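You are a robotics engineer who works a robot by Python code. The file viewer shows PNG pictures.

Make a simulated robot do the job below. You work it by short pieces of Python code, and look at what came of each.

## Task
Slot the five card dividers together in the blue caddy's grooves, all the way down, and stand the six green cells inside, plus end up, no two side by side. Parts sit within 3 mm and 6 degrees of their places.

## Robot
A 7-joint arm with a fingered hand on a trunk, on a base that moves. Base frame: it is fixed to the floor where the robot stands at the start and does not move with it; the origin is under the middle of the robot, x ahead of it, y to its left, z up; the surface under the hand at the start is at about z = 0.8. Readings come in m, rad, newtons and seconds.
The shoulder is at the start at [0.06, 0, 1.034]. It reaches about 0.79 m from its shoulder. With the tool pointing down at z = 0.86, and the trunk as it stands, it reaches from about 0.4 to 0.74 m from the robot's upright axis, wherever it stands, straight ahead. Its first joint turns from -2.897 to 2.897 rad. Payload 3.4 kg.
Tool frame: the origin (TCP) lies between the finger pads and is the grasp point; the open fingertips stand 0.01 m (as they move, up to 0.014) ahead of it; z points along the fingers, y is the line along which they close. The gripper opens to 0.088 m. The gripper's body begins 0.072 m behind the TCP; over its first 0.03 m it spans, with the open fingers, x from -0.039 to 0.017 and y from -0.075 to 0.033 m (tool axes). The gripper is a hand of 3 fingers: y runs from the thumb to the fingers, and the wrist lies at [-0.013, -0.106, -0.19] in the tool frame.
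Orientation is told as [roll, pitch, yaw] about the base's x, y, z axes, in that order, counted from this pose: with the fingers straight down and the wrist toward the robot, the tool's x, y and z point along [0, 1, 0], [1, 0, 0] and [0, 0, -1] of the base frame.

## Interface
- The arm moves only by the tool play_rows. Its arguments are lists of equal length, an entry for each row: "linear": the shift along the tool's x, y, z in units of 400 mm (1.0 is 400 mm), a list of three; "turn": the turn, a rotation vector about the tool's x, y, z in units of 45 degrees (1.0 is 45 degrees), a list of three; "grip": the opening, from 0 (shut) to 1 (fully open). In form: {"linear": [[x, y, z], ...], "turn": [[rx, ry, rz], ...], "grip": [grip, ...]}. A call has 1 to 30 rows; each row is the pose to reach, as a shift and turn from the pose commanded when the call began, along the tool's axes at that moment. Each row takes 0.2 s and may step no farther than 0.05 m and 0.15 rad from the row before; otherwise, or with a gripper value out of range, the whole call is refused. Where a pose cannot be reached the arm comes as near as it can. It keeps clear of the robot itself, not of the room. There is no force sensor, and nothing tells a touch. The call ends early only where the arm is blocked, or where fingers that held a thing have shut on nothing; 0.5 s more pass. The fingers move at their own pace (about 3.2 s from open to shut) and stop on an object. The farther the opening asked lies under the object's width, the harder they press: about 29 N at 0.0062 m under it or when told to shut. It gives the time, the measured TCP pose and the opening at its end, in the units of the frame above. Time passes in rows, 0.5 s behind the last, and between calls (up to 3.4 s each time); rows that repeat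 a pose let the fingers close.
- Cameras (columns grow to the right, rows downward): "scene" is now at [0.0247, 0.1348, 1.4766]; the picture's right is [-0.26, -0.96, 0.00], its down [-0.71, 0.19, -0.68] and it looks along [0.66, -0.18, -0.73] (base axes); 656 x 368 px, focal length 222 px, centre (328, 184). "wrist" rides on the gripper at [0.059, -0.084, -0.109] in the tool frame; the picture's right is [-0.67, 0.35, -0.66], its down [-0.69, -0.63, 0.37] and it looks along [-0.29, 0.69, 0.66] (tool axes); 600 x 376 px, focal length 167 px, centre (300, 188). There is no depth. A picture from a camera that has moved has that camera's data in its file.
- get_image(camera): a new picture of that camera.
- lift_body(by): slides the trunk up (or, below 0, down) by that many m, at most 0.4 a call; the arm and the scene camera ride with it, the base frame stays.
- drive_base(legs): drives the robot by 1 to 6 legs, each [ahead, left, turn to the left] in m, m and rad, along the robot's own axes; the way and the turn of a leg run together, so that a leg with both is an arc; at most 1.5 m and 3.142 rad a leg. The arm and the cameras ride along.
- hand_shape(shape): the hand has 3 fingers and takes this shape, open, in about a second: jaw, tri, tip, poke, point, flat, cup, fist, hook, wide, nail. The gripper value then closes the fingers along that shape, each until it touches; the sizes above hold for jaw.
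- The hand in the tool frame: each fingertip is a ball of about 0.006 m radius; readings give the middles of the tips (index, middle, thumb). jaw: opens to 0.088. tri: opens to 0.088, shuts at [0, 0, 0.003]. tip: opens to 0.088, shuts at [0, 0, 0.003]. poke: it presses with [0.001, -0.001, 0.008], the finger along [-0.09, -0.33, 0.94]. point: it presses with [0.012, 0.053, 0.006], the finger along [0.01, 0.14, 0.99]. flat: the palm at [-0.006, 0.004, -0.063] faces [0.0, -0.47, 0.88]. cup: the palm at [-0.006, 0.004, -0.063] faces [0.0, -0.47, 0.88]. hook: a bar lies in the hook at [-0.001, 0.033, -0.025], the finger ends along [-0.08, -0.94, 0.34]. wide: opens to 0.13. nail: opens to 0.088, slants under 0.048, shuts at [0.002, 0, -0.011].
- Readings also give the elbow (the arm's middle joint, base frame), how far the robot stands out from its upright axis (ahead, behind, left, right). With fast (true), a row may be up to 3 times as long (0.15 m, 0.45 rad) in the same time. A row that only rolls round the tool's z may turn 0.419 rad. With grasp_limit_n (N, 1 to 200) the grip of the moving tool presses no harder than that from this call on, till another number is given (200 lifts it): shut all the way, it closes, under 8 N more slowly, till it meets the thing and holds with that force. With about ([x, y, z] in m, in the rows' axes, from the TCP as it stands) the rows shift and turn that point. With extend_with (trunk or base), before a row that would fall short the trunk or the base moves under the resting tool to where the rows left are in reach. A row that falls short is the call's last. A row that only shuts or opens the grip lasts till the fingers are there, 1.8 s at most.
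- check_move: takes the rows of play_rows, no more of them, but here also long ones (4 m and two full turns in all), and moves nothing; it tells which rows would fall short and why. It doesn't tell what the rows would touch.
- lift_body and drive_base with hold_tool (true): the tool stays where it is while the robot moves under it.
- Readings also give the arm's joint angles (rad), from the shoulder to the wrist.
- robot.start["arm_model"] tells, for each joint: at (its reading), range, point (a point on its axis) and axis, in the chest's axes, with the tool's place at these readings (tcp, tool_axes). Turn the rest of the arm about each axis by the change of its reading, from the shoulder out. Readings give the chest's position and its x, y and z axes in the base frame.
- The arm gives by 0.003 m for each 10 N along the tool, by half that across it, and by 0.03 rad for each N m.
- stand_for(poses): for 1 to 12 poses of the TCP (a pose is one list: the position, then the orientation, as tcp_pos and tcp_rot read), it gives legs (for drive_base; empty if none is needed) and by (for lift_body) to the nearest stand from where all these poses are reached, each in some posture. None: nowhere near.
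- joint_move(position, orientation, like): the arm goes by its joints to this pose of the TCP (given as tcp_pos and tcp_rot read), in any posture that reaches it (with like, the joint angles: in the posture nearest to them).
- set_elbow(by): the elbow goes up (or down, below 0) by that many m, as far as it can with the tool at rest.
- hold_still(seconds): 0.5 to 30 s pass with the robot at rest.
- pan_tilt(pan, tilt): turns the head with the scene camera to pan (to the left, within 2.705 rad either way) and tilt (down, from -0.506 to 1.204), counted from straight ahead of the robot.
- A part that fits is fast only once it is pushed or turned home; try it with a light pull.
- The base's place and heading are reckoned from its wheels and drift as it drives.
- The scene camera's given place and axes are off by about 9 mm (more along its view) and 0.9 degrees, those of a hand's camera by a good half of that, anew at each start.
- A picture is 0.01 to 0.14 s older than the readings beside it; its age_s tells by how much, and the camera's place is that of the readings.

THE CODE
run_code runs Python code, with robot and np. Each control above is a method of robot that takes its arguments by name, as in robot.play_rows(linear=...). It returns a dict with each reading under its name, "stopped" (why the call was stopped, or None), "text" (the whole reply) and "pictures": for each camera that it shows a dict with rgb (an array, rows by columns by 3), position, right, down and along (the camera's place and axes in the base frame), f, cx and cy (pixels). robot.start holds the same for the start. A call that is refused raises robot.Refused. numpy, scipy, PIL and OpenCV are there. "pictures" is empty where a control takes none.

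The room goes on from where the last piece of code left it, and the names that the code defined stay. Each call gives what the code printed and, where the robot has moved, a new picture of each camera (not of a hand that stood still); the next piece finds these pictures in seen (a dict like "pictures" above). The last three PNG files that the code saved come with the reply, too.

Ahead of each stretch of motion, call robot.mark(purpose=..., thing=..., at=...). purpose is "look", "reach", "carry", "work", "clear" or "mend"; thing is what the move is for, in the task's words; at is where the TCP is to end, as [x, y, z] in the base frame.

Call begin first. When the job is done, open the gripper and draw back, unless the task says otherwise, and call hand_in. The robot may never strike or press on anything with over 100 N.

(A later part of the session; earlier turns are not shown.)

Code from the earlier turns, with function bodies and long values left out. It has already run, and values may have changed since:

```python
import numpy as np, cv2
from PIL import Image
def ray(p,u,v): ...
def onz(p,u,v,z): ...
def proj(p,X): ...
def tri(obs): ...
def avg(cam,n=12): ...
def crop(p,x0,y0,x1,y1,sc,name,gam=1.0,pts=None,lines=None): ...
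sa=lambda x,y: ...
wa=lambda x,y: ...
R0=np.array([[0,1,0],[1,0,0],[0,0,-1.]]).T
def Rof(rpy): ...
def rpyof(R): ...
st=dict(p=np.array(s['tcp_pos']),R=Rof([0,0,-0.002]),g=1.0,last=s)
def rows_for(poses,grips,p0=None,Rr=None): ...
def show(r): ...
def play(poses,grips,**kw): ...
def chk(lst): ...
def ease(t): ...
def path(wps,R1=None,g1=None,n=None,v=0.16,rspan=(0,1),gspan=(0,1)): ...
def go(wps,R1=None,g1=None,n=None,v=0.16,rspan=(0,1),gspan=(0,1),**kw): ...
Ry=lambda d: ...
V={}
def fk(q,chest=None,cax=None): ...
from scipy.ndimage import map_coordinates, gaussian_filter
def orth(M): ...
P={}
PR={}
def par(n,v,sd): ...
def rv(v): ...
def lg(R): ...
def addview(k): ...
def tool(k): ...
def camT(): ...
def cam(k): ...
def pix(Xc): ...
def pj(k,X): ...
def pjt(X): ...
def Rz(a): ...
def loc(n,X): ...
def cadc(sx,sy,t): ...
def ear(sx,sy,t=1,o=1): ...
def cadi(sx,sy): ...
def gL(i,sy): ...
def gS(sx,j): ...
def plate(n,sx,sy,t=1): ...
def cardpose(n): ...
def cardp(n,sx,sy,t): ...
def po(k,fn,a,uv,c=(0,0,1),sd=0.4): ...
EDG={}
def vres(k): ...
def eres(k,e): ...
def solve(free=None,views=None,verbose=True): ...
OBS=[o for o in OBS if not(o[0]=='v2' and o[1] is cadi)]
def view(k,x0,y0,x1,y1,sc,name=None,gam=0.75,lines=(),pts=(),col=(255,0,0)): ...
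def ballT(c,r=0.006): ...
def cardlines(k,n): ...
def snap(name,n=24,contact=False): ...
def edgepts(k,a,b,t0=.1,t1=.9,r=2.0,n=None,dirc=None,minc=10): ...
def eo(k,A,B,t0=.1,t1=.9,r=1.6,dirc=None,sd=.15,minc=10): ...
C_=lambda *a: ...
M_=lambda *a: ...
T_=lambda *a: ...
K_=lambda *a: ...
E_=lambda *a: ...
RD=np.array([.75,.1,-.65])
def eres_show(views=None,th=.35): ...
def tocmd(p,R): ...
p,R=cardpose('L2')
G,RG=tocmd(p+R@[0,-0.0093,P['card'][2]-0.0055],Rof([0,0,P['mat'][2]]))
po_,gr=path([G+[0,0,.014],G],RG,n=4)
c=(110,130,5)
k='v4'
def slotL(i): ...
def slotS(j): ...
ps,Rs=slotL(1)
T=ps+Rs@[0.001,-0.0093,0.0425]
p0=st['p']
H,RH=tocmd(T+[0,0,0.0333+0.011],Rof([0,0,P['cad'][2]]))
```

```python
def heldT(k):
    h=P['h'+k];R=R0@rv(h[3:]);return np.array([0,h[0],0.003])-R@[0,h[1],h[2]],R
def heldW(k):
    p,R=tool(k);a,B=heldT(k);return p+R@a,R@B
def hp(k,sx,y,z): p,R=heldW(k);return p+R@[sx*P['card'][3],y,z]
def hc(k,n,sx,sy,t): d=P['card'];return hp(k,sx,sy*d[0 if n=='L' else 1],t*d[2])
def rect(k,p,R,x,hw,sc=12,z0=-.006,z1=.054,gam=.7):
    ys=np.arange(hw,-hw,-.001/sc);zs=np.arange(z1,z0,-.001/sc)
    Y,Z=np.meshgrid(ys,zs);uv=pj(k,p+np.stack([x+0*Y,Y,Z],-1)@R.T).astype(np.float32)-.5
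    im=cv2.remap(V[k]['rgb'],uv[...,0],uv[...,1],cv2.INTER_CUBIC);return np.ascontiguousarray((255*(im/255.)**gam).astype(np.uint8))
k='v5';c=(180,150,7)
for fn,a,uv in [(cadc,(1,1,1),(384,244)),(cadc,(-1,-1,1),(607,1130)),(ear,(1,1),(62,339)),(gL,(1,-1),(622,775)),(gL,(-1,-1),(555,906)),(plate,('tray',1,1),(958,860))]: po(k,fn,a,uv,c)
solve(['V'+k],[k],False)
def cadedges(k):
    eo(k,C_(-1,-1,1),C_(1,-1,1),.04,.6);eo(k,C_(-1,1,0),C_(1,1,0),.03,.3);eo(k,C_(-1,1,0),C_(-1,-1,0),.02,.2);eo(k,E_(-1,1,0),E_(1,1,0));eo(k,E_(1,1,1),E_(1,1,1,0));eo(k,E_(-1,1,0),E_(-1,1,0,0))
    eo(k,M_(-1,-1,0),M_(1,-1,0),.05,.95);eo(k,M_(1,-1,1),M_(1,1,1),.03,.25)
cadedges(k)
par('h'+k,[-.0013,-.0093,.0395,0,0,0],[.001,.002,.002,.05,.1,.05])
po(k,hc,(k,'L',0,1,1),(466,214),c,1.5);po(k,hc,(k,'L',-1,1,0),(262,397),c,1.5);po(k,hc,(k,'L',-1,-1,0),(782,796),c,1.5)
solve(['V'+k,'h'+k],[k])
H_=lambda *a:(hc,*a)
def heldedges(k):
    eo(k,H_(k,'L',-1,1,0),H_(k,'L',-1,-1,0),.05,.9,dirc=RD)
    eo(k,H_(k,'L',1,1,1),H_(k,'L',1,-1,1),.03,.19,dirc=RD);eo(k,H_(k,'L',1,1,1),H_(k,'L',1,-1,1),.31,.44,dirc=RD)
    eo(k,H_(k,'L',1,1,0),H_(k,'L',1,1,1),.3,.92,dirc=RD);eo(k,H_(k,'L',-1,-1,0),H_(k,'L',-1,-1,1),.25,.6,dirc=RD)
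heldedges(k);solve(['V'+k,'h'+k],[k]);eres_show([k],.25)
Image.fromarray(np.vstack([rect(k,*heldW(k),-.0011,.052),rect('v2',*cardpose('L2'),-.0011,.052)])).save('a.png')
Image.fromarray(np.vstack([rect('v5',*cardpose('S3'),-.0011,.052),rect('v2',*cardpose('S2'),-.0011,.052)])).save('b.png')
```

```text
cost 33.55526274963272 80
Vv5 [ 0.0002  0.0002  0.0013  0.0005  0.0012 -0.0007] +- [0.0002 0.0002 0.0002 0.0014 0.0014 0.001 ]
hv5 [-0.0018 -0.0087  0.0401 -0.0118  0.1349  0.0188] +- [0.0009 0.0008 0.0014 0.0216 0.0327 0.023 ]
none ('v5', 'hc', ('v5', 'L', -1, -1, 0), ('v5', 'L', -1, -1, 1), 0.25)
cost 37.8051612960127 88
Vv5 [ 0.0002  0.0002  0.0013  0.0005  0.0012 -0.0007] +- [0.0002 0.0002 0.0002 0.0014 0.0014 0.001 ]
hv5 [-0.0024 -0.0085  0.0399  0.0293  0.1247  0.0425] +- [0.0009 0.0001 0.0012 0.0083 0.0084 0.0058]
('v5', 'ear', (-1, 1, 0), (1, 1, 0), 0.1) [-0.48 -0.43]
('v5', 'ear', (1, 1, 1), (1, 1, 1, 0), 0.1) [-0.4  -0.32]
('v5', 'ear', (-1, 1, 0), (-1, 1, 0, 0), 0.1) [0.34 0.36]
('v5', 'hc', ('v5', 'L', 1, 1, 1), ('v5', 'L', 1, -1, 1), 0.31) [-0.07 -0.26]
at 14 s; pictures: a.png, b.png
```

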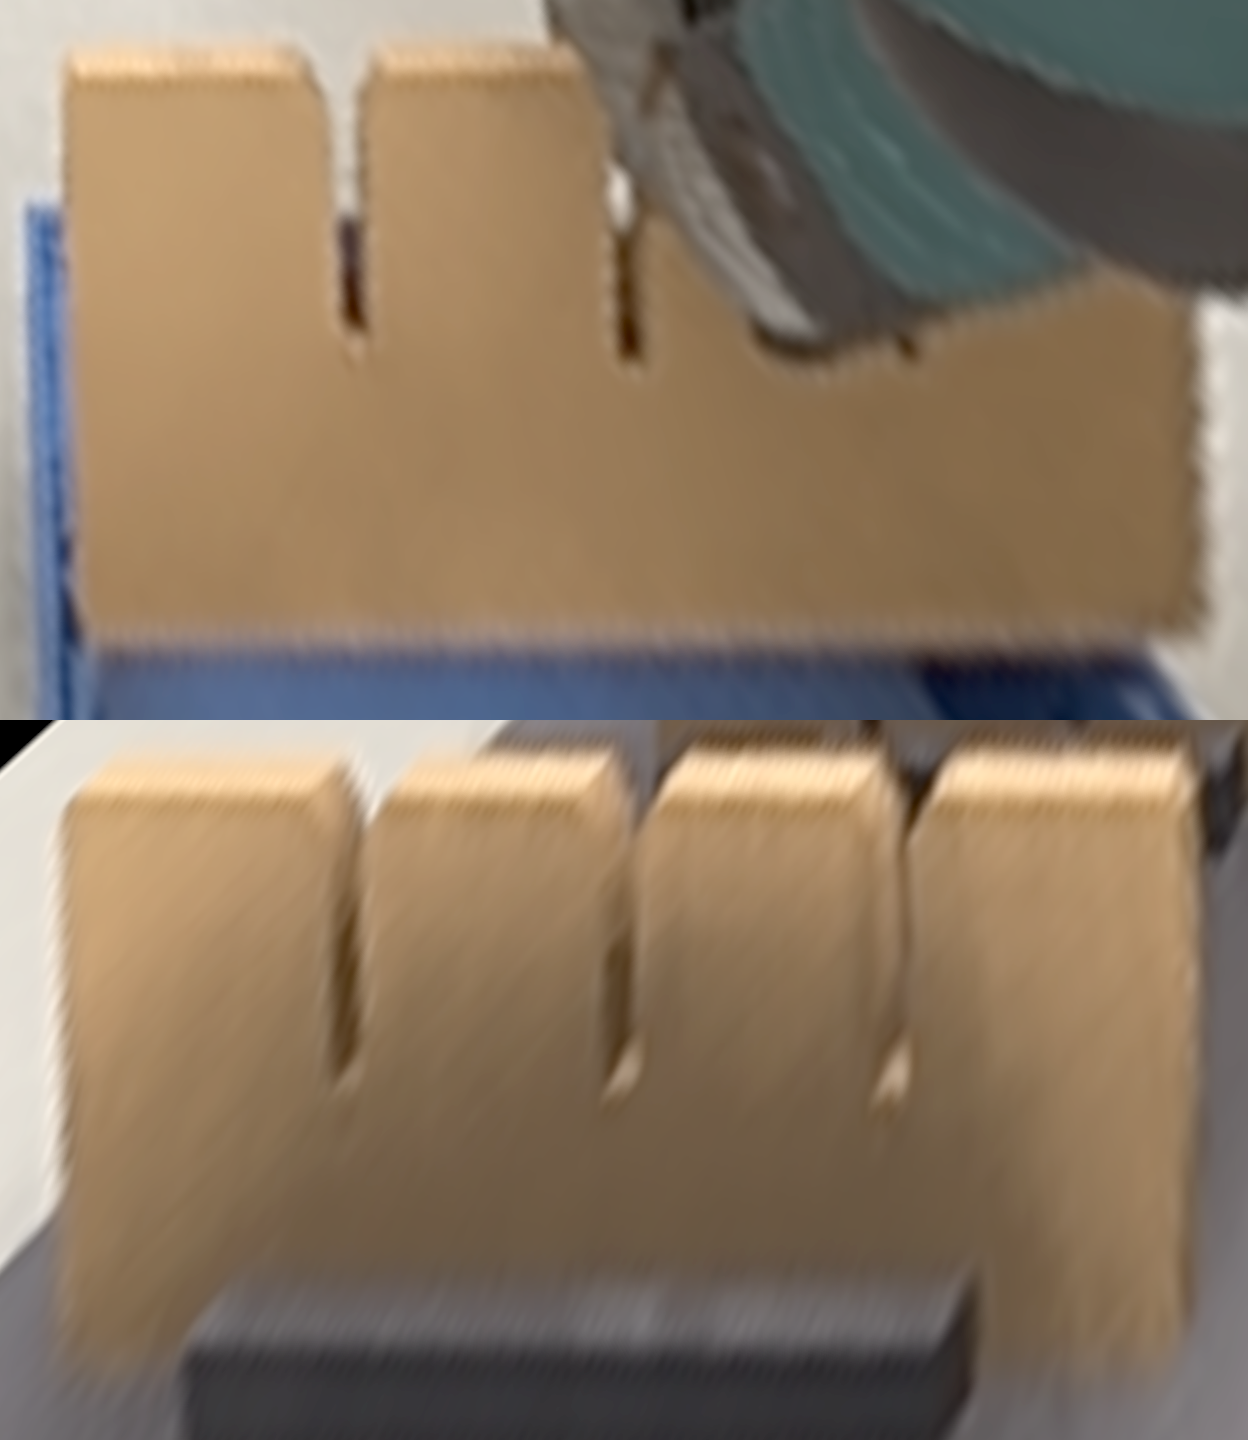

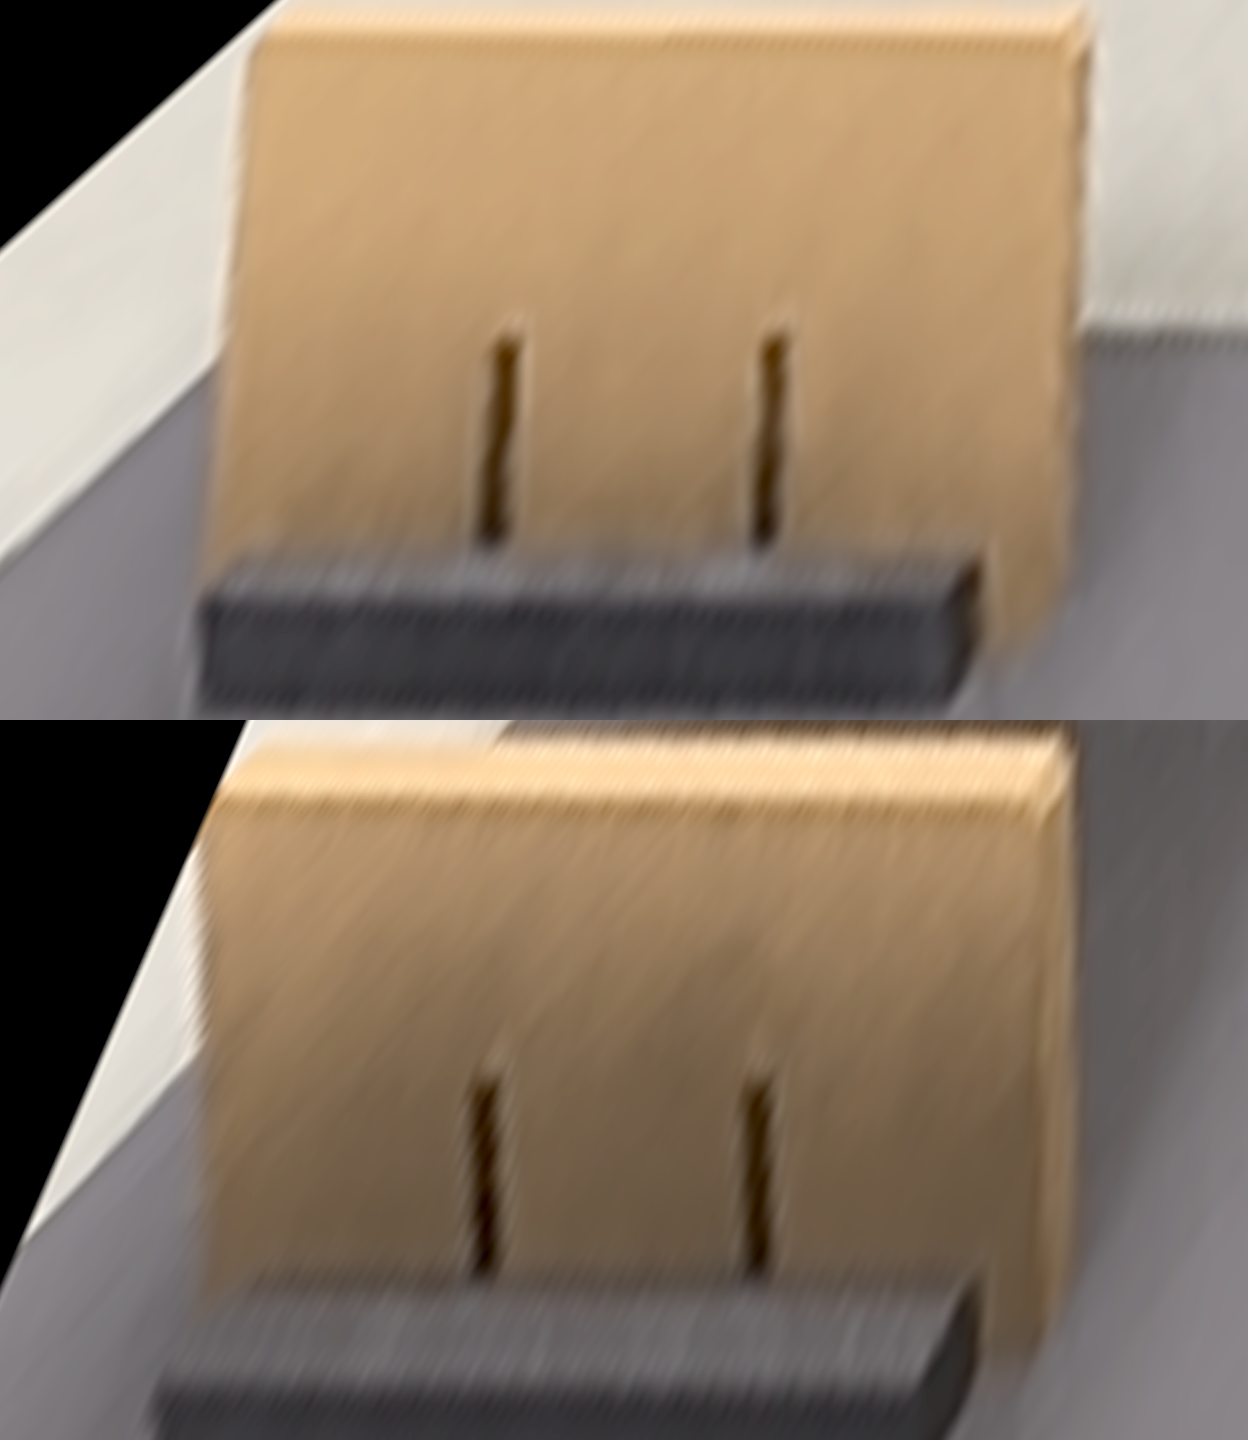

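```python
def cardpoly(n):
    d=P['card'];hl=d[0 if n=='L' else 1];H=d[2];pt=.0228;sw=.0014
    if n=='L':
        L=[(hl-.001,0),(hl,.007),(hl,H-.001),(hl-.0007,H)]
        for y in(pt,0,-pt):L+=[(y+.0035,H),(y+sw,H-.0045),(y+sw,H/2-.0012),(y-sw,H/2-.0012),(y-sw,H-.0045),(y-.0035,H)]
        L+=[(-hl+.0007,H),(-hl,H-.001),(-hl,.007),(-hl+.001,0)]
    else:
        L=[(hl-.001,0),(hl,.007),(hl,H-.001),(hl-.0007,H),(-hl+.0007,H),(-hl,H-.001),(-hl,.007),(-hl+.001,0)]
        for y in(-pt/2,pt/2):L+=[(y-.0035,0),(y-sw,.0045),(y-sw,H/2+.0012),(y+sw,H/2+.0012),(y+sw,.0045),(y+.0035,0)]
    return np.array(L+L[:1])
def outl(k,n,p,R,sx=-1):
    Q=cardpoly(n);return pj(k,p+np.c_[np.full(len(Q),sx*P['card'][3]),Q]@R.T)
for kk,fn,a,uv,sd in OBS:
    if kk in('v4','v5'):print(kk,fn.__name__,a,pj(kk,fn(*a))-uv)
k='v5'
eo(k,H_(k,'L',-1,-1,0),H_(k,'L',-1,-1,1),.25,.58,r=2.5)
solve(['h'+k],[k]);eres_show([k],.25)
view(k,212,175,317,268,12,'a.png',lines=[outl(k,'L',*heldW(k)),outl(k,'L',*heldW(k),1)])
view(k,212,175,317,268,12,'b.png')
view('v4',212,175,317,268,12,'c.png');
```

```text
v4 plate ('mat', 1, 1) [-0.0346 -0.1593]
v4 cardp ('L1', 0, 1, 1) [ 0.4941 -0.5616]
v4 cardp ('L1', 0, -1, 1) [ 0.1636 -0.5652]
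v4 cardp ('S2', 0, -1, 1) [-0.1337 -0.7221]
v4 cardp ('S2', 0, 1, 1) [0.1966 0.3532]
v4 cardp ('S1', 0, 1, 1) [-1.2404  1.5167]
v4 cardp ('S3', 0, 1, 1) [-1.6682  1.029 ]
v4 ear (1, 1, 0) [-0.177 -0.132]
v4 ear (-1, 1, 0) [-0.2097 -0.1597]
v5 cadc (1, 1, 1) [-0.8913 -0.2012]
v5 cadc (-1, -1, 1) [-0.0668  0.1287]
v5 ear (1, 1) [0.0199 0.1923]
v5 gL (1, -1) [ 0.1244 -0.1224]
v5 gL (-1, -1) [ 0.3044 -0.579 ]
v5 plate ('tray', 1, 1) [0.5167 0.2162]
v5 hc ('v5', 'L', 0, 1, 1) [0.6139 0.1683]
v5 hc ('v5', 'L', -1, 1, 0) [-0.5472 -0.2947]
v5 hc ('v5', 'L', -1, -1, 0) [-1.9875 -1.7556]
cost 40.20414204854136 84
hv5 [-0.0042 -0.0086  0.0376  0.0224  0.1109  0.0372] +- [0.0005 0.0001 0.0006 0.0083 0.0059 0.0055]
('v5', 'ear', (-1, 1, 0), (1, 1, 0), 0.1) [-0.48 -0.43]
('v5', 'ear', (1, 1, 1), (1, 1, 1, 0), 0.1) [-0.4  -0.32]
('v5', 'ear', (-1, 1, 0), (-1, 1, 0, 0), 0.1) [0.34 0.36]
at 14 s; pictures: a.png, b.png, c.png
```

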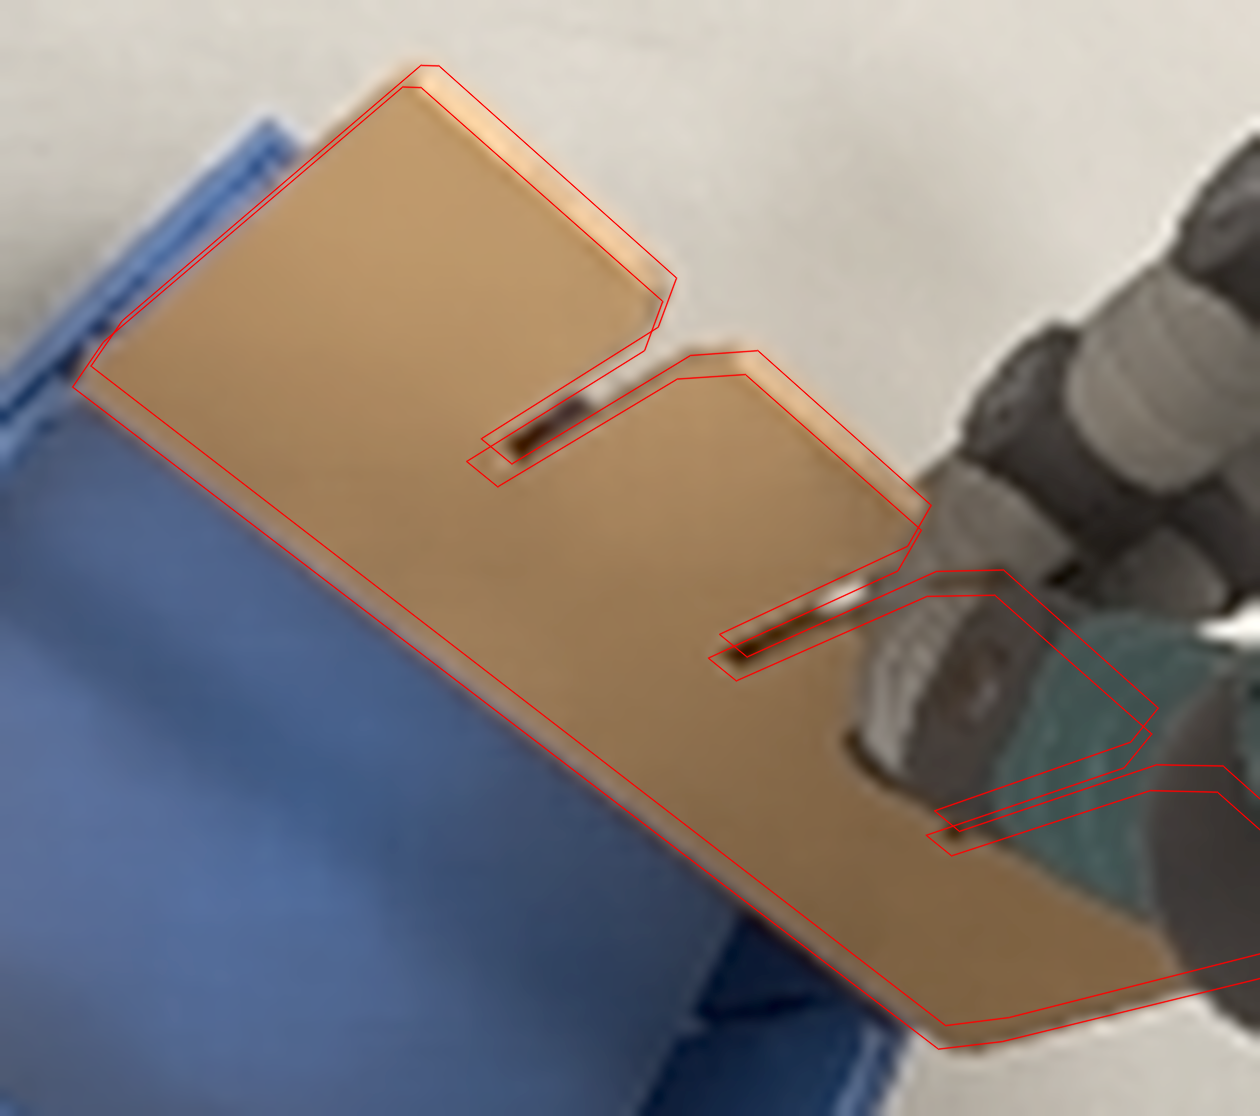

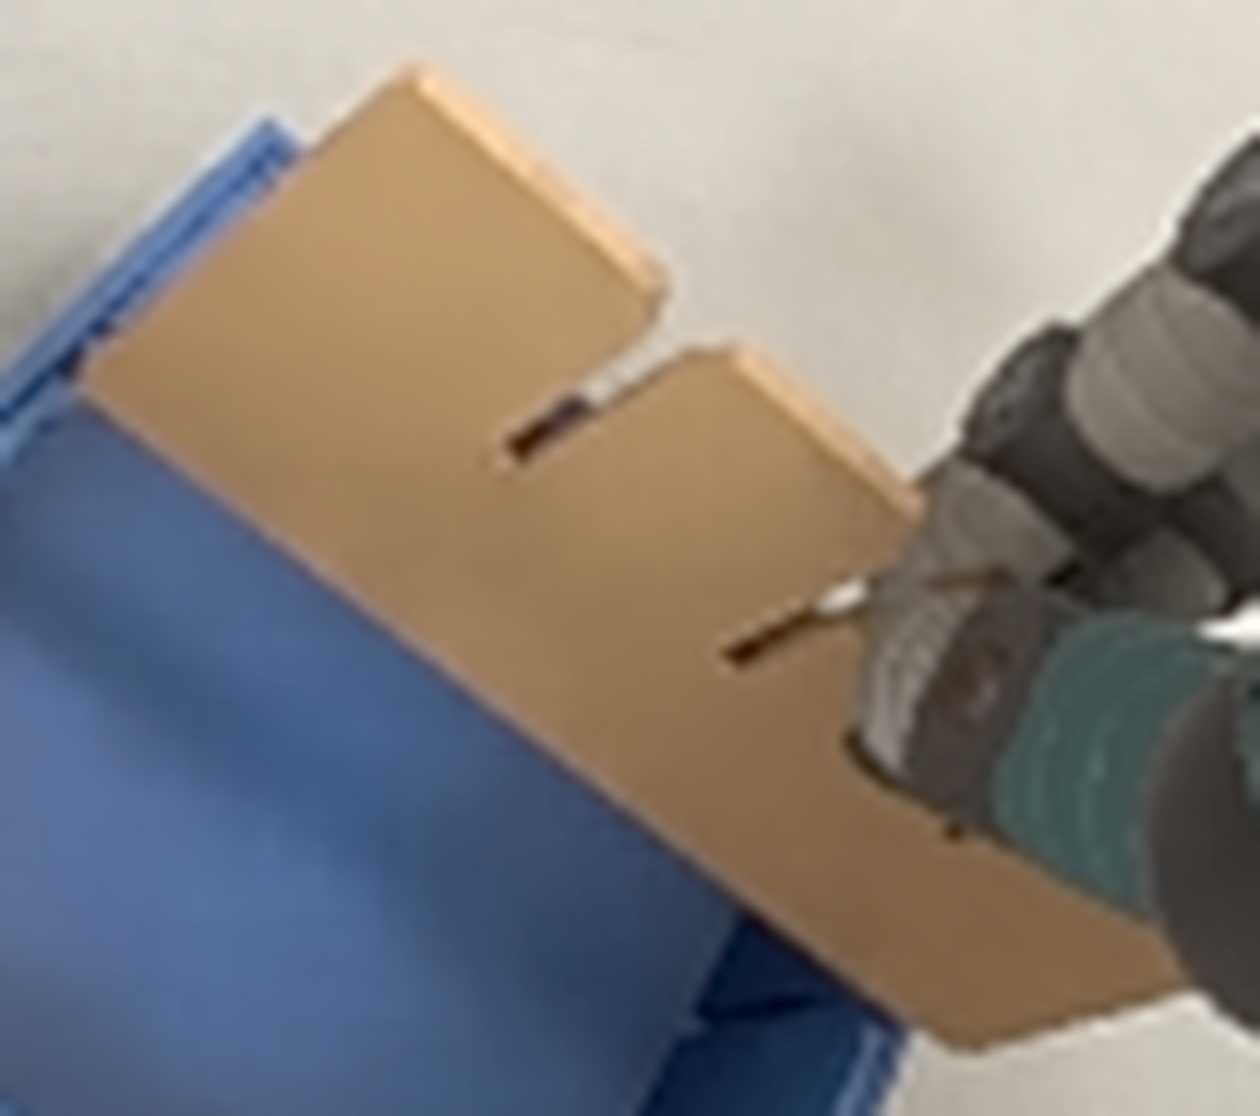

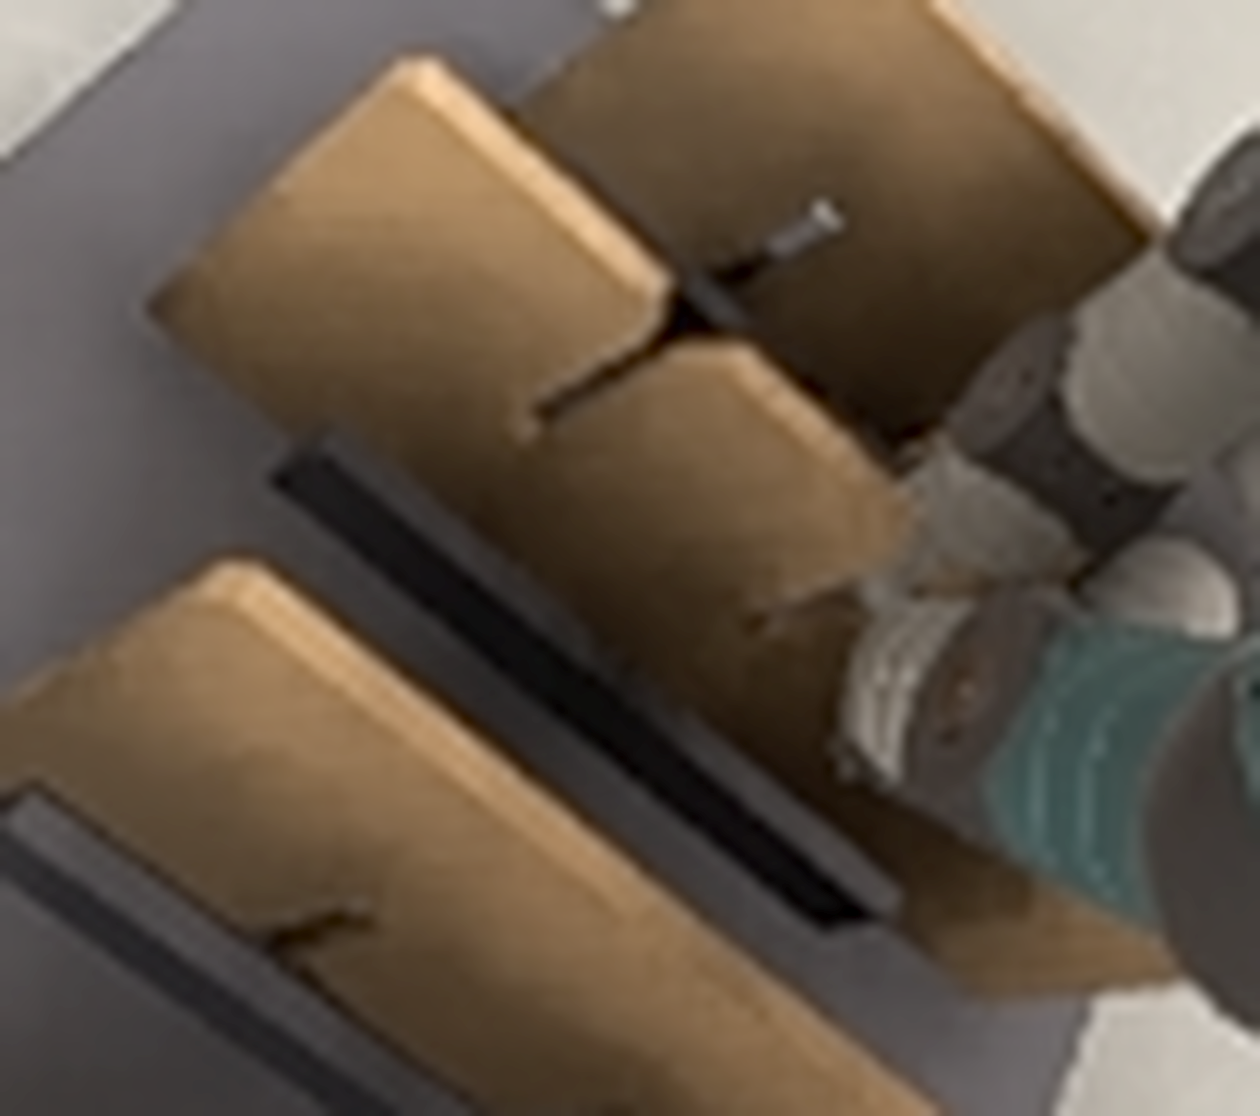

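```python
LU=np.array([.299,.587,.114])*1.7
par('bias',[0],[.2])
ESPEC={}
def eo(k,A,B,t0=.1,t1=.9,r=1.6,dirc=None,sd=.15,minc=10):
    a,b=pj(k,[A[0](*A[1:]),B[0](*B[1:])]);pts=edgepts(k,a,b,t0,t1,r,dirc=LU if dirc is None else dirc,minc=minc)
    key=(k,A[0].__name__,A[1:],B[1:],t0);ESPEC[key]=(k,A,B,t0,t1,r,dirc,sd,minc)
    if len(pts)<3: print('none',key);EDG.pop(key,None);return
    t=(b-a)/np.linalg.norm(b-a);nn=np.array([-t[1],t[0]]);x=(pts-a)@t;y=(pts-a)@nn
    m=np.ones(len(x),bool)
    for it in range(4):
        co=np.polyfit(x[m],y[m],1);e=abs(y-np.polyval(co,x));m=e<=max(.3,2.2*np.median(e))
    Y=V[k]['rgbf']@LU;f=lambda q:map_coordinates(Y,[q[:,1]-.5,q[:,0]-.5],order=1)
    pol=np.mean(np.sign(f(pts+.7*nn)-f(pts-.7*nn))[m])
    xs=np.percentile(x[m],[12,88]);EDG[key]=(A,B,a+xs[:,None]*t+np.polyval(co,xs)[:,None]*nn,sd*(1 if m.sum()>10 else 1.6),pol)
def eres(k,e):
    A,B,pts,sd,pol=e;a,b=pj(k,[A[0](*A[1:]),B[0](*B[1:])]);t=(b-a)/np.linalg.norm(b-a)
    return ((pts-a)@[-t[1],t[0]]-pol*P['bias'][0])/sd
EDG.clear()
def earedges(k,sy): eo(k,E_(-1,sy,0),E_(1,sy,0));eo(k,E_(1,sy,1),E_(1,sy,1,0));eo(k,E_(-1,sy,0),E_(-1,sy,0,0))
for k in('v0','v1'):
    eo(k,C_(-1,1,1),C_(1,1,1));eo(k,C_(1,1,1),C_(1,-1,1));eo(k,C_(-1,1,0),C_(-1,-1,0));eo(k,C_(-1,1,0),C_(-1,1,1));eo(k,C_(-1,-1,0),C_(1,-1,0),.04,.3);eo(k,C_(1,-1,0),C_(1,-1,1),.15,.85)
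    eo(k,M_(-1,-1,0),M_(1,-1,0),.05,.95);eo(k,M_(1,-1,1),M_(1,1,1),.03,.3);earedges(k,-1)
    eo(k,(cadi,1,1),(cadi,1,-1),.05,.8,sd=.3,minc=4);eo(k,(cadi,1,1),(cadi,-1,1),.05,.8,sd=.3,minc=4)
k='v2'
eo(k,C_(1,1,1),C_(1,-1,1),.04,.45);eo(k,C_(-1,1,0),C_(1,1,0),.72,.97);eo(k,C_(1,1,0),C_(1,1,1));eo(k,C_(-1,-1,0),C_(-1,-1,1),.4,.9);cadedges(k)
eo(k,(cadi,1,1),(cadi,1,-1),.12,.6,sd=.3,minc=4);eo(k,(cadi,-1,-1),(cadi,1,-1),.2,.8,sd=.3,minc=4)
cadedges('v5');eo('v5',C_(1,1,0),C_(1,1,1));eo('v5',C_(-1,-1,0),C_(-1,-1,1),.4,.9)
for k in('v3','v4'):
    eo(k,C_(1,1,0),C_(1,1,1));eo(k,C_(1,1,1),C_(1,-1,1));eo(k,C_(1,1,0),C_(-1,1,0),.03,.28);earedges(k,1)
    eo(k,M_(-1,1,0),M_(1,1,0),.1,.95);eo(k,M_(1,1,1),M_(1,-1,1),.02,.2);eo(k,M_(-1,-1,1),M_(1,-1,1),.4,.52)
eo('v3',M_(-1,1,1),M_(-1,-1,1),.03,.3)
for n in('S3','L2','S2'):
    eo('v2',K_(n,-1,1,0),K_(n,-1,1,1),.45,.92,sd=.2)
    eo('v3',K_(n,1,1,0),K_(n,1,1,1),.55,.92,sd=.3)
for n in('L2','S2','L1'): eo('v2',K_(n,1,-1,0),K_(n,1,-1,1),.55,.9,sd=.3)
for k in('v2','v3'):
    eo(k,K_('S3',-1,1,1),K_('S3',-1,-1,1),.05,.5,r=1,sd=.25)
    for sx in(-1,1):
        eo(k,K_('S2',sx,1,1),K_('S2',sx,-1,1),.4,.95,r=1.1,sd=.2)
        for t0 in((.55,.8) if k=='v2' else (.03,.3)): eo(k,K_('L2',sx,1,1),K_('L2',sx,-1,1),t0,t0+.15,r=1.1,sd=.2)
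        for t0 in((.8,) if k=='v2' else(.03,.3,.55)): eo(k,K_('L1',sx,1,1),K_('L1',sx,-1,1),t0,t0+.15,r=1.3,sd=.2)
for sx in(-1,1):
    eo('v3',K_('S1',sx,1,1),K_('S1',sx,-1,1),.05,.5,sd=.2)
    eo('v4',K_('S2',sx,1,1),K_('S2',sx,-1,1),.05,.7,r=1.1,sd=.2)
    for t0 in(.03,.3,.55): eo('v4',K_('L1',sx,1,1),K_('L1',sx,-1,1),t0,t0+.15,r=1.3,sd=.2)
OBS=[o for o in OBS if not((o[0]=='v4' and o[2][0] in('S3','S1')) or o[1] is hc)]
OBS=[(o[:4]+(1.5,) if o[1] is cardp else o) for o in OBS]
def hs(k,n,sx,j,dy,z): return hp(k,sx,j*P['cadd'][4]+dy,z)
def heldedges(k,r=1.6):
    eo(k,H_(k,'L',-1,1,0),H_(k,'L',-1,-1,0),.05,.9,r=r)
    for t0 in(.04,.3):eo(k,H_(k,'L',-1,1,1),H_(k,'L',-1,-1,1),t0,t0+.14,r=1.1,sd=.2,minc=6)
    eo(k,H_(k,'L',1,1,0),H_(k,'L',1,1,1),.3,.92,r=r);eo(k,H_(k,'L',-1,-1,0),H_(k,'L',-1,-1,1),.25,.55,r=r)
k='v5';heldedges(k)
c=(212,175,12)
po(k,hs,(k,'L',1,1,0.0002,.0228),(511,453),c,.6);po(k,hs,(k,'L',0,1,0,.0370),(612,386),c,1);po(k,hs,(k,'L',0,0,0,.0370),(848,598),c,1)
par('h'+k,[-.0013,-.0093,.0395,0,0.1,0],[.001,.002,.003,.05,.1,.05]);P['h'+k]=np.array([-0.0035,-0.0086,0.038,0.0224,0.1109,0.0372])
solve();eres_show()
view(k,212,175,317,268,12,'a.png',lines=[outl(k,'L',*heldW(k)),outl(k,'L',*heldW(k),1)]);
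```

```text
cost 91.89127709229972 628
cam [ 0.0005  0.0097  0.0042 -0.0023 -0.0007  0.0032] +- [0.0007 0.001  0.0011 0.0019 0.0015 0.002 ]
K [166.6819 300.0574 188.0125  -0.0006] +- [0.3203 0.2407 0.2691 0.0006]
zt [0.8015] +- [0.0011]
cad [ 0.5037  0.0814 -0.1349] +- [0.0009 0.0008 0.002 ]
cadd [0.0382 0.0496 0.0378 0.0046 0.0225 0.0053 0.0119 0.022  0.0027] +- [0.0001 0.0001 0.0002 0.0004 0.0002 0.0002 0.0001 0.0001 0.0004]
mat [ 0.5404  0.2784 -0.134   0.0849  0.06    0.0025] +- [0.001  0.0009 0.0023 0.0002 0.0001 0.0003]
tray [ 0.4785 -0.107  -0.1302  0.0419  0.0618  0.0015] +- [0.0011 0.0009 0.0049 0.0003 0.0004 0.0007]
card [0.0463 0.035  0.0485 0.0011] +- [0.0002 0.0002 0.0003 0.    ]
S1 [ 0.4768  0.2868 -0.1341 -0.0002] +- [0.001  0.0011 0.0037 0.006 ]
L1 [ 0.5085  0.2826 -0.1344  0.0004] +- [0.001  0.0009 0.0022 0.0057]
S2 [ 0.5404  0.2785 -0.1341 -0.0005] +- [0.001  0.0009 0.0029 0.0049]
L2 [ 0.5723  0.2742 -0.1331  0.0001] +- [0.001  0.0008 0.0032 0.0051]
S3 [ 0.6039  0.2698 -0.1324  0.0003] +- [0.0011 0.0009 0.0122 0.0055]
Vv0 [-0.0001 -0.0001 -0.0002 -0.0009 -0.0001  0.0024] +- [0.0006 0.0005 0.0006 0.0013 0.0015 0.0013]
Vv1 [ 0.0008  0.     -0.0006  0.0018  0.0022 -0.0029] +- [0.0004 0.0004 0.0004 0.0013 0.0014 0.0012]
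Vv2 [ 0.0001 -0.0008 -0.      0.0007 -0.0011 -0.001 ] +- [0.0003 0.0003 0.0003 0.0013 0.0014 0.001 ]
off [-0.0002 -0.     -0.0002  0.0004 -0.0001  0.0019] +- [0.0005 0.0005 0.0006 0.0017 0.0017 0.0017]
Vv3 [ 0.0007  0.0006  0.0004  0.0001 -0.0002 -0.0007] +- [0.0004 0.0004 0.0004 0.0013 0.0014 0.0011]
Vv4 [-0.0003 -0.0003  0.0006 -0.0003  0.0007 -0.0013] +- [0.0004 0.0004 0.0004 0.0014 0.0014 0.0011]
Vv5 [ 0.0002  0.0002  0.0011  0.0003  0.0005 -0.0002] +- [0.0003 0.0003 0.0004 0.0015 0.0015 0.0012]
hv5 [-0.0023 -0.0077  0.0398  0.0272  0.1024  0.0401] +- [0.0009 0.0006 0.001  0.0066 0.0068 0.005 ]
bias [0.0655] +- [0.0402]
('v1', 'cadc', (-1, -1, 0), (1, -1, 0), 0.04) [-0.03  0.55]
('v2', 'cadc', (-1, 1, 0), (-1, -1, 0), 0.02) [ 0.38 -0.8 ]
at 14 s; pictures: a.png
```

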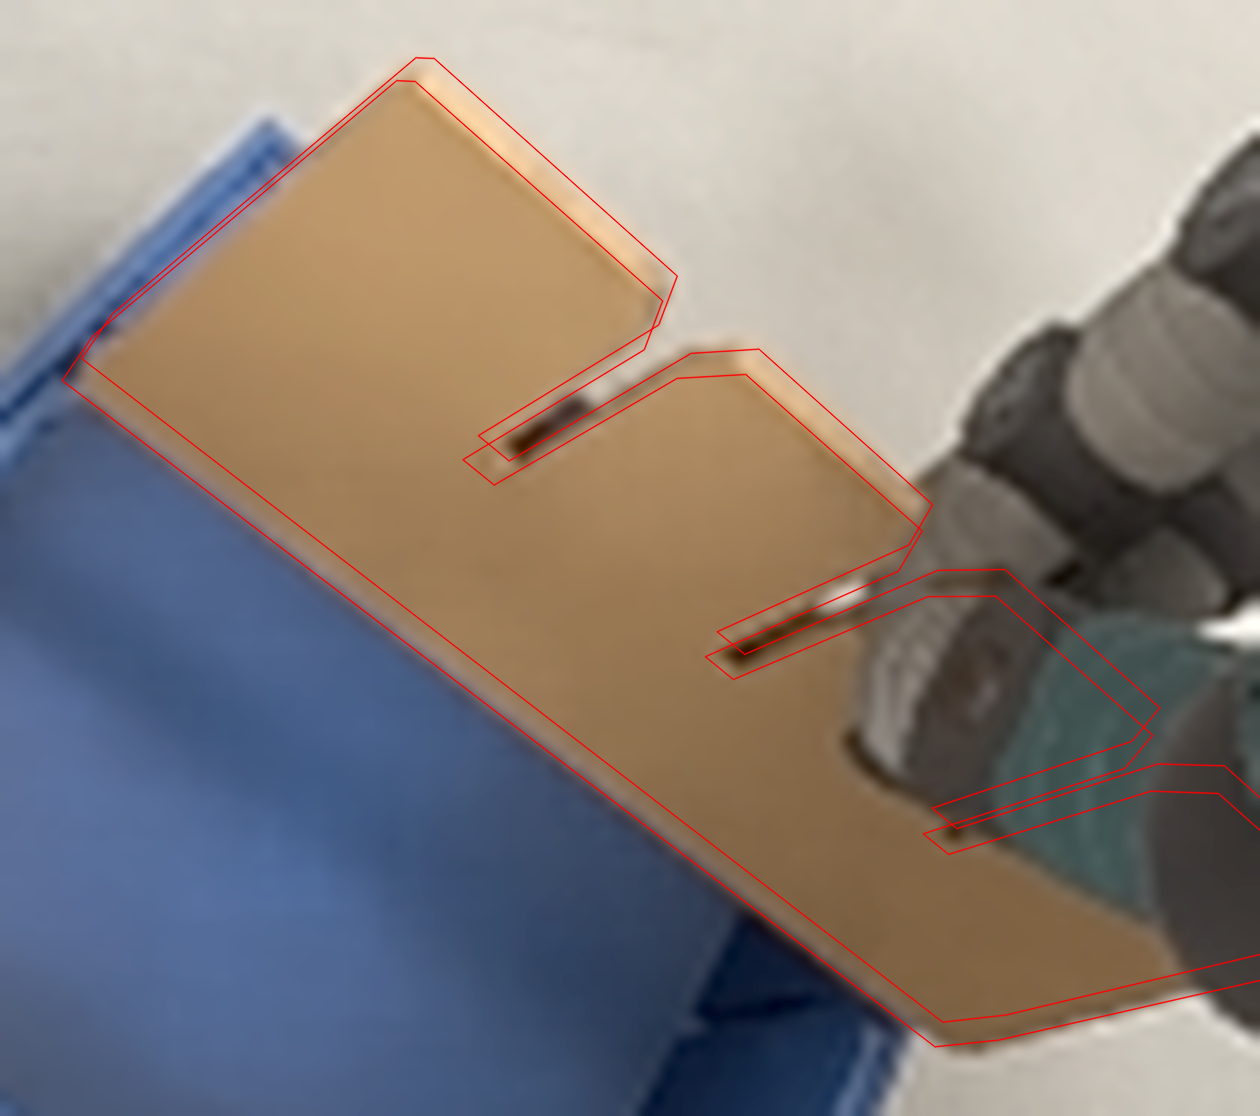

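```python
EDG.pop(('v1', 'cadc', (-1, -1, 0), (1, -1, 0), 0.04));EDG.pop(('v2', 'cadc', (-1, 1, 0), (-1, -1, 0), 0.02))
def drop(k,fn=None):
    for key in list(EDG):
        if key[0]==k and (fn is None or key[1] in fn):EDG.pop(key)
def heldedges(k,r=1.6):
    drop(k,('hc','hs'))
    eo(k,H_(k,'L',-1,1,0),H_(k,'L',-1,-1,0),.05,.85,r=r)
    for t0 in(.04,.3):eo(k,H_(k,'L',-1,1,1),H_(k,'L',-1,-1,1),t0,t0+.14,r=1.1,sd=.2,minc=6)
    eo(k,H_(k,'L',1,1,0),H_(k,'L',1,1,1),.76,.95,r=r);eo(k,H_(k,'L',1,1,0),H_(k,'L',1,1,1),.2,.68,r=r,dirc=RD,sd=.3);eo(k,H_(k,'L',-1,-1,0),H_(k,'L',-1,-1,1),.25,.55,r=r)
    eo(k,(hs,k,'L',-1,1,.0014,.0365),(hs,k,'L',-1,1,.0014,.043),0,1,r=1,sd=.25);eo(k,(hs,k,'L',1,1,-.0014,.0345),(hs,k,'L',1,1,-.0014,.043),0,1,r=1,sd=.25)
heldedges('v5')
solve(verbose=False)
for n in('cam','zt','cad','card','cadd','hv5'):print(n,P[n])
eres_show(['v5'],.2)
def incad(X): return (np.asarray(X)-loc('cad',[0,0,0]))@Rz(P['cad'][2])
def report(k,n='L'):
    for t in(0,1):print('bottom' if t==0 else 'top',[np.round(incad(hc(k,n,0,sy,t))*1000,1) for sy in(1,-1)])
report('v5')
def rectz(k,z,sc=11,gam=.6,X=.045,Yh=.056):
    ys=np.arange(Yh,-Yh,-.001/sc);xs=np.arange(X,-X,-.001/sc)
    Y,Xx=np.meshgrid(ys,xs);uv=pj(k,loc('cad',np.stack([Xx,Y,z+0*Y],-1))).astype(np.float32)-.5
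    im=cv2.remap(V[k]['rgb'],uv[...,0],uv[...,1],cv2.INTER_CUBIC);return np.ascontiguousarray((255*(im/255.)**gam).astype(np.uint8))
Image.fromarray(rectz('v1',.0378,10)).save('b.png')
k='v5';view(k,212,175,317,268,12,'a.png',lines=[outl(k,'L',*heldW(k)),outl(k,'L',*heldW(k),1)]);
```

```text
cam [ 0.0009  0.0089  0.0033 -0.0025 -0.0006  0.0031]
zt [0.8023]
cad [ 0.503   0.082  -0.1349]
card [0.0464 0.035  0.0485 0.0011]
cadd [0.0383 0.0496 0.0378 0.0046 0.0224 0.0053 0.0119 0.022  0.0027]
hv5 [-0.002  -0.0079  0.0402  0.0049  0.1129  0.0301]
('v5', 'cadc', (1, 1, 0), (1, 1, 1), 0.1) [0.02 0.22]
('v5', 'hs', ('v5', 'L', -1, 1, 0.0014, 0.0365), ('v5', 'L', -1, 1, 0.0014, 0.043), 0) [0.62 1.61]
('v5', 'hs', ('v5', 'L', 1, 1, -0.0014, 0.0345), ('v5', 'L', 1, 1, -0.0014, 0.043), 0) [-0.76 -0.58]
bottom [array([ 3.5, 46.6, 51.1]), array([  6.7, -46.1,  50.5])]
top [array([ 9. , 46.4, 99.4]), array([ 12.2, -46.2,  98.7])]
at 14 s; pictures: b.png, a.png
```

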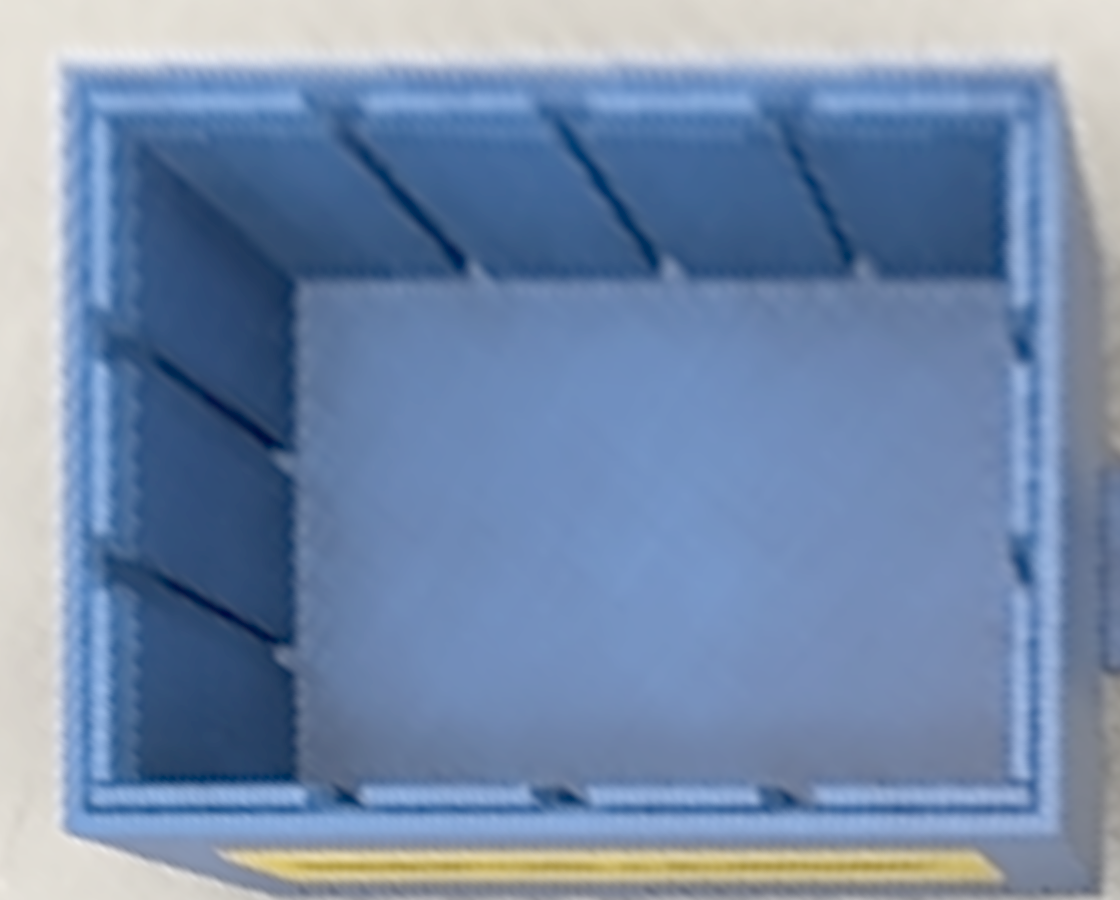

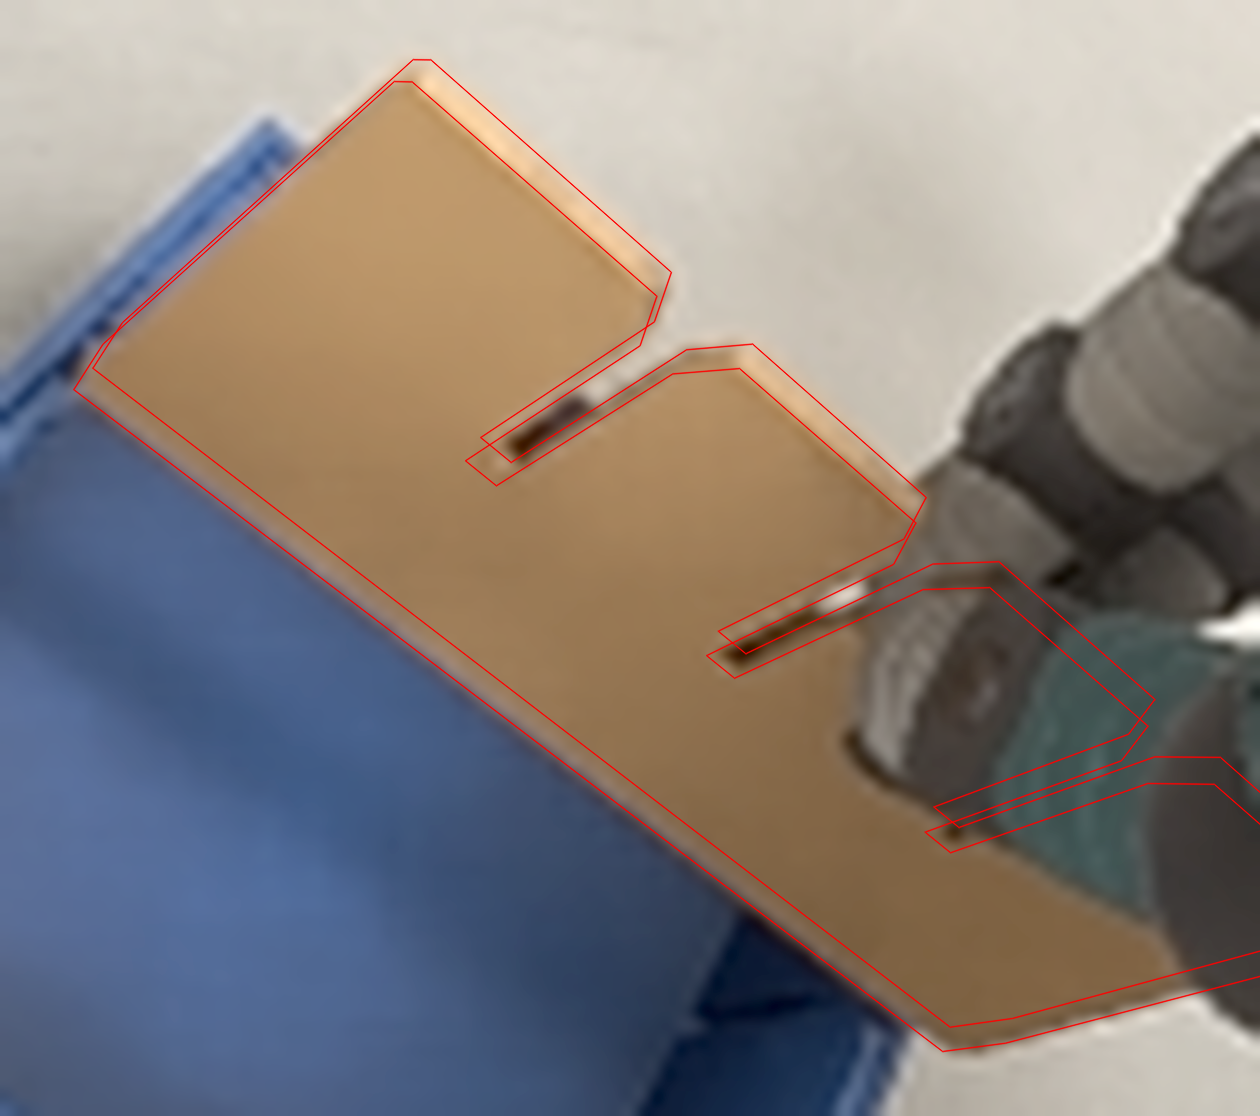

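```python
PR['cadd'][0][4]=.02265;PR['cadd'][1][4]=.00005;P['cadd'][4]=.02265
def heldedges(k,r=1.6):
    drop(k,('hc','hs'))
    eo(k,H_(k,'L',-1,1,0),H_(k,'L',-1,-1,0),.05,.85,r=r)
    for t0 in(.04,.3):eo(k,H_(k,'L',-1,1,1),H_(k,'L',-1,-1,1),t0,t0+.14,r=1.1,sd=.2,minc=6)
    eo(k,H_(k,'L',1,1,0),H_(k,'L',1,1,1),.76,.95,r=r);eo(k,H_(k,'L',1,1,0),H_(k,'L',1,1,1),.2,.68,r=r,dirc=RD,sd=.3);eo(k,H_(k,'L',-1,-1,0),H_(k,'L',-1,-1,1),.25,.55,r=r)
heldedges('v5');solve(verbose=False);print(P['hv5'],P['cam'],P['zt']);report('v5')
def target(k,ps,Rs,dz,rel=True):
    a,B=heldT(k);Rt=Rs@B.T;pt=ps+[0,0,dz]-Rt@a
    if not rel: return tocmd(pt,Rt)
    p,R=tool(k);return pt-(p-V[k]['cp']),V[k]['cR']@R.T@Rt
ps,Rs=slotL(1);rim=P['cadd'][2]-P['cadd'][3]
H,RH=target('v5',ps,Rs,rim+.0015);print(H,rpyof(RH))
r=go([H],RH,n=4)
k='v6';w=snap(k);par('h'+k,P['hv5'],[.0003,.0003,.0003,.02,.03,.02])
def cadlines(k):
    return [pj(k,[cadc(1,1,t),cadc(1,-1,t),cadc(-1,-1,t),cadc(-1,1,t),cadc(1,1,t)]) for t in(0,1)]+[pj(k,[ear(1,sy,1,0),ear(1,sy),ear(-1,sy),ear(-1,sy,1,0)]) for sy in(1,-1)]
view(k,140,150,340,330,6,'a.png',lines=cadlines(k)+[outl(k,'L',*heldW(k))]);
```

```text
[-0.002  -0.008   0.0403  0.0013  0.114   0.0278] [ 0.001   0.0088  0.0032 -0.0026 -0.0006  0.0031] [0.8023]
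bottom [array([ 3.7, 46.4, 50.8]), array([  6.7, -46.2,  50.6])]
top [array([ 9.2, 46.5, 99.1]), array([ 12.2, -46.1,  98.8])]
[0.514  0.0719 0.8847] [-0.0001 -0.1144 -0.1686]
stopped None t 14.9 pos [0.5139, 0.0729, 0.8836] rot [0.004, -0.115, -0.167] w 0.0
  cmd [0.514  0.0719 0.8847] [-0.0001 -0.1144 -0.1686] err mm [-0.1  1.  -1.1] q [-1.002, 0.424, -0.829, 2.138, -0.998, 0.03, 1.489]
  tips [[0.0035, 0.0021, 0.0029], [-0.0084, 0.004, 0.0035], [0.0001, -0.0055, 0.0011]] chest [-0.0009, 0.0008, 1.0354] base [-0.0036, -0.005, -0.002]
cam in tool [ 0.0582 -0.083  -0.1098] [-0.669   0.3513 -0.655 ] [-0.2851  0.6926  0.6626]
at 15 s; pictures: scene, wrist, a.png
```

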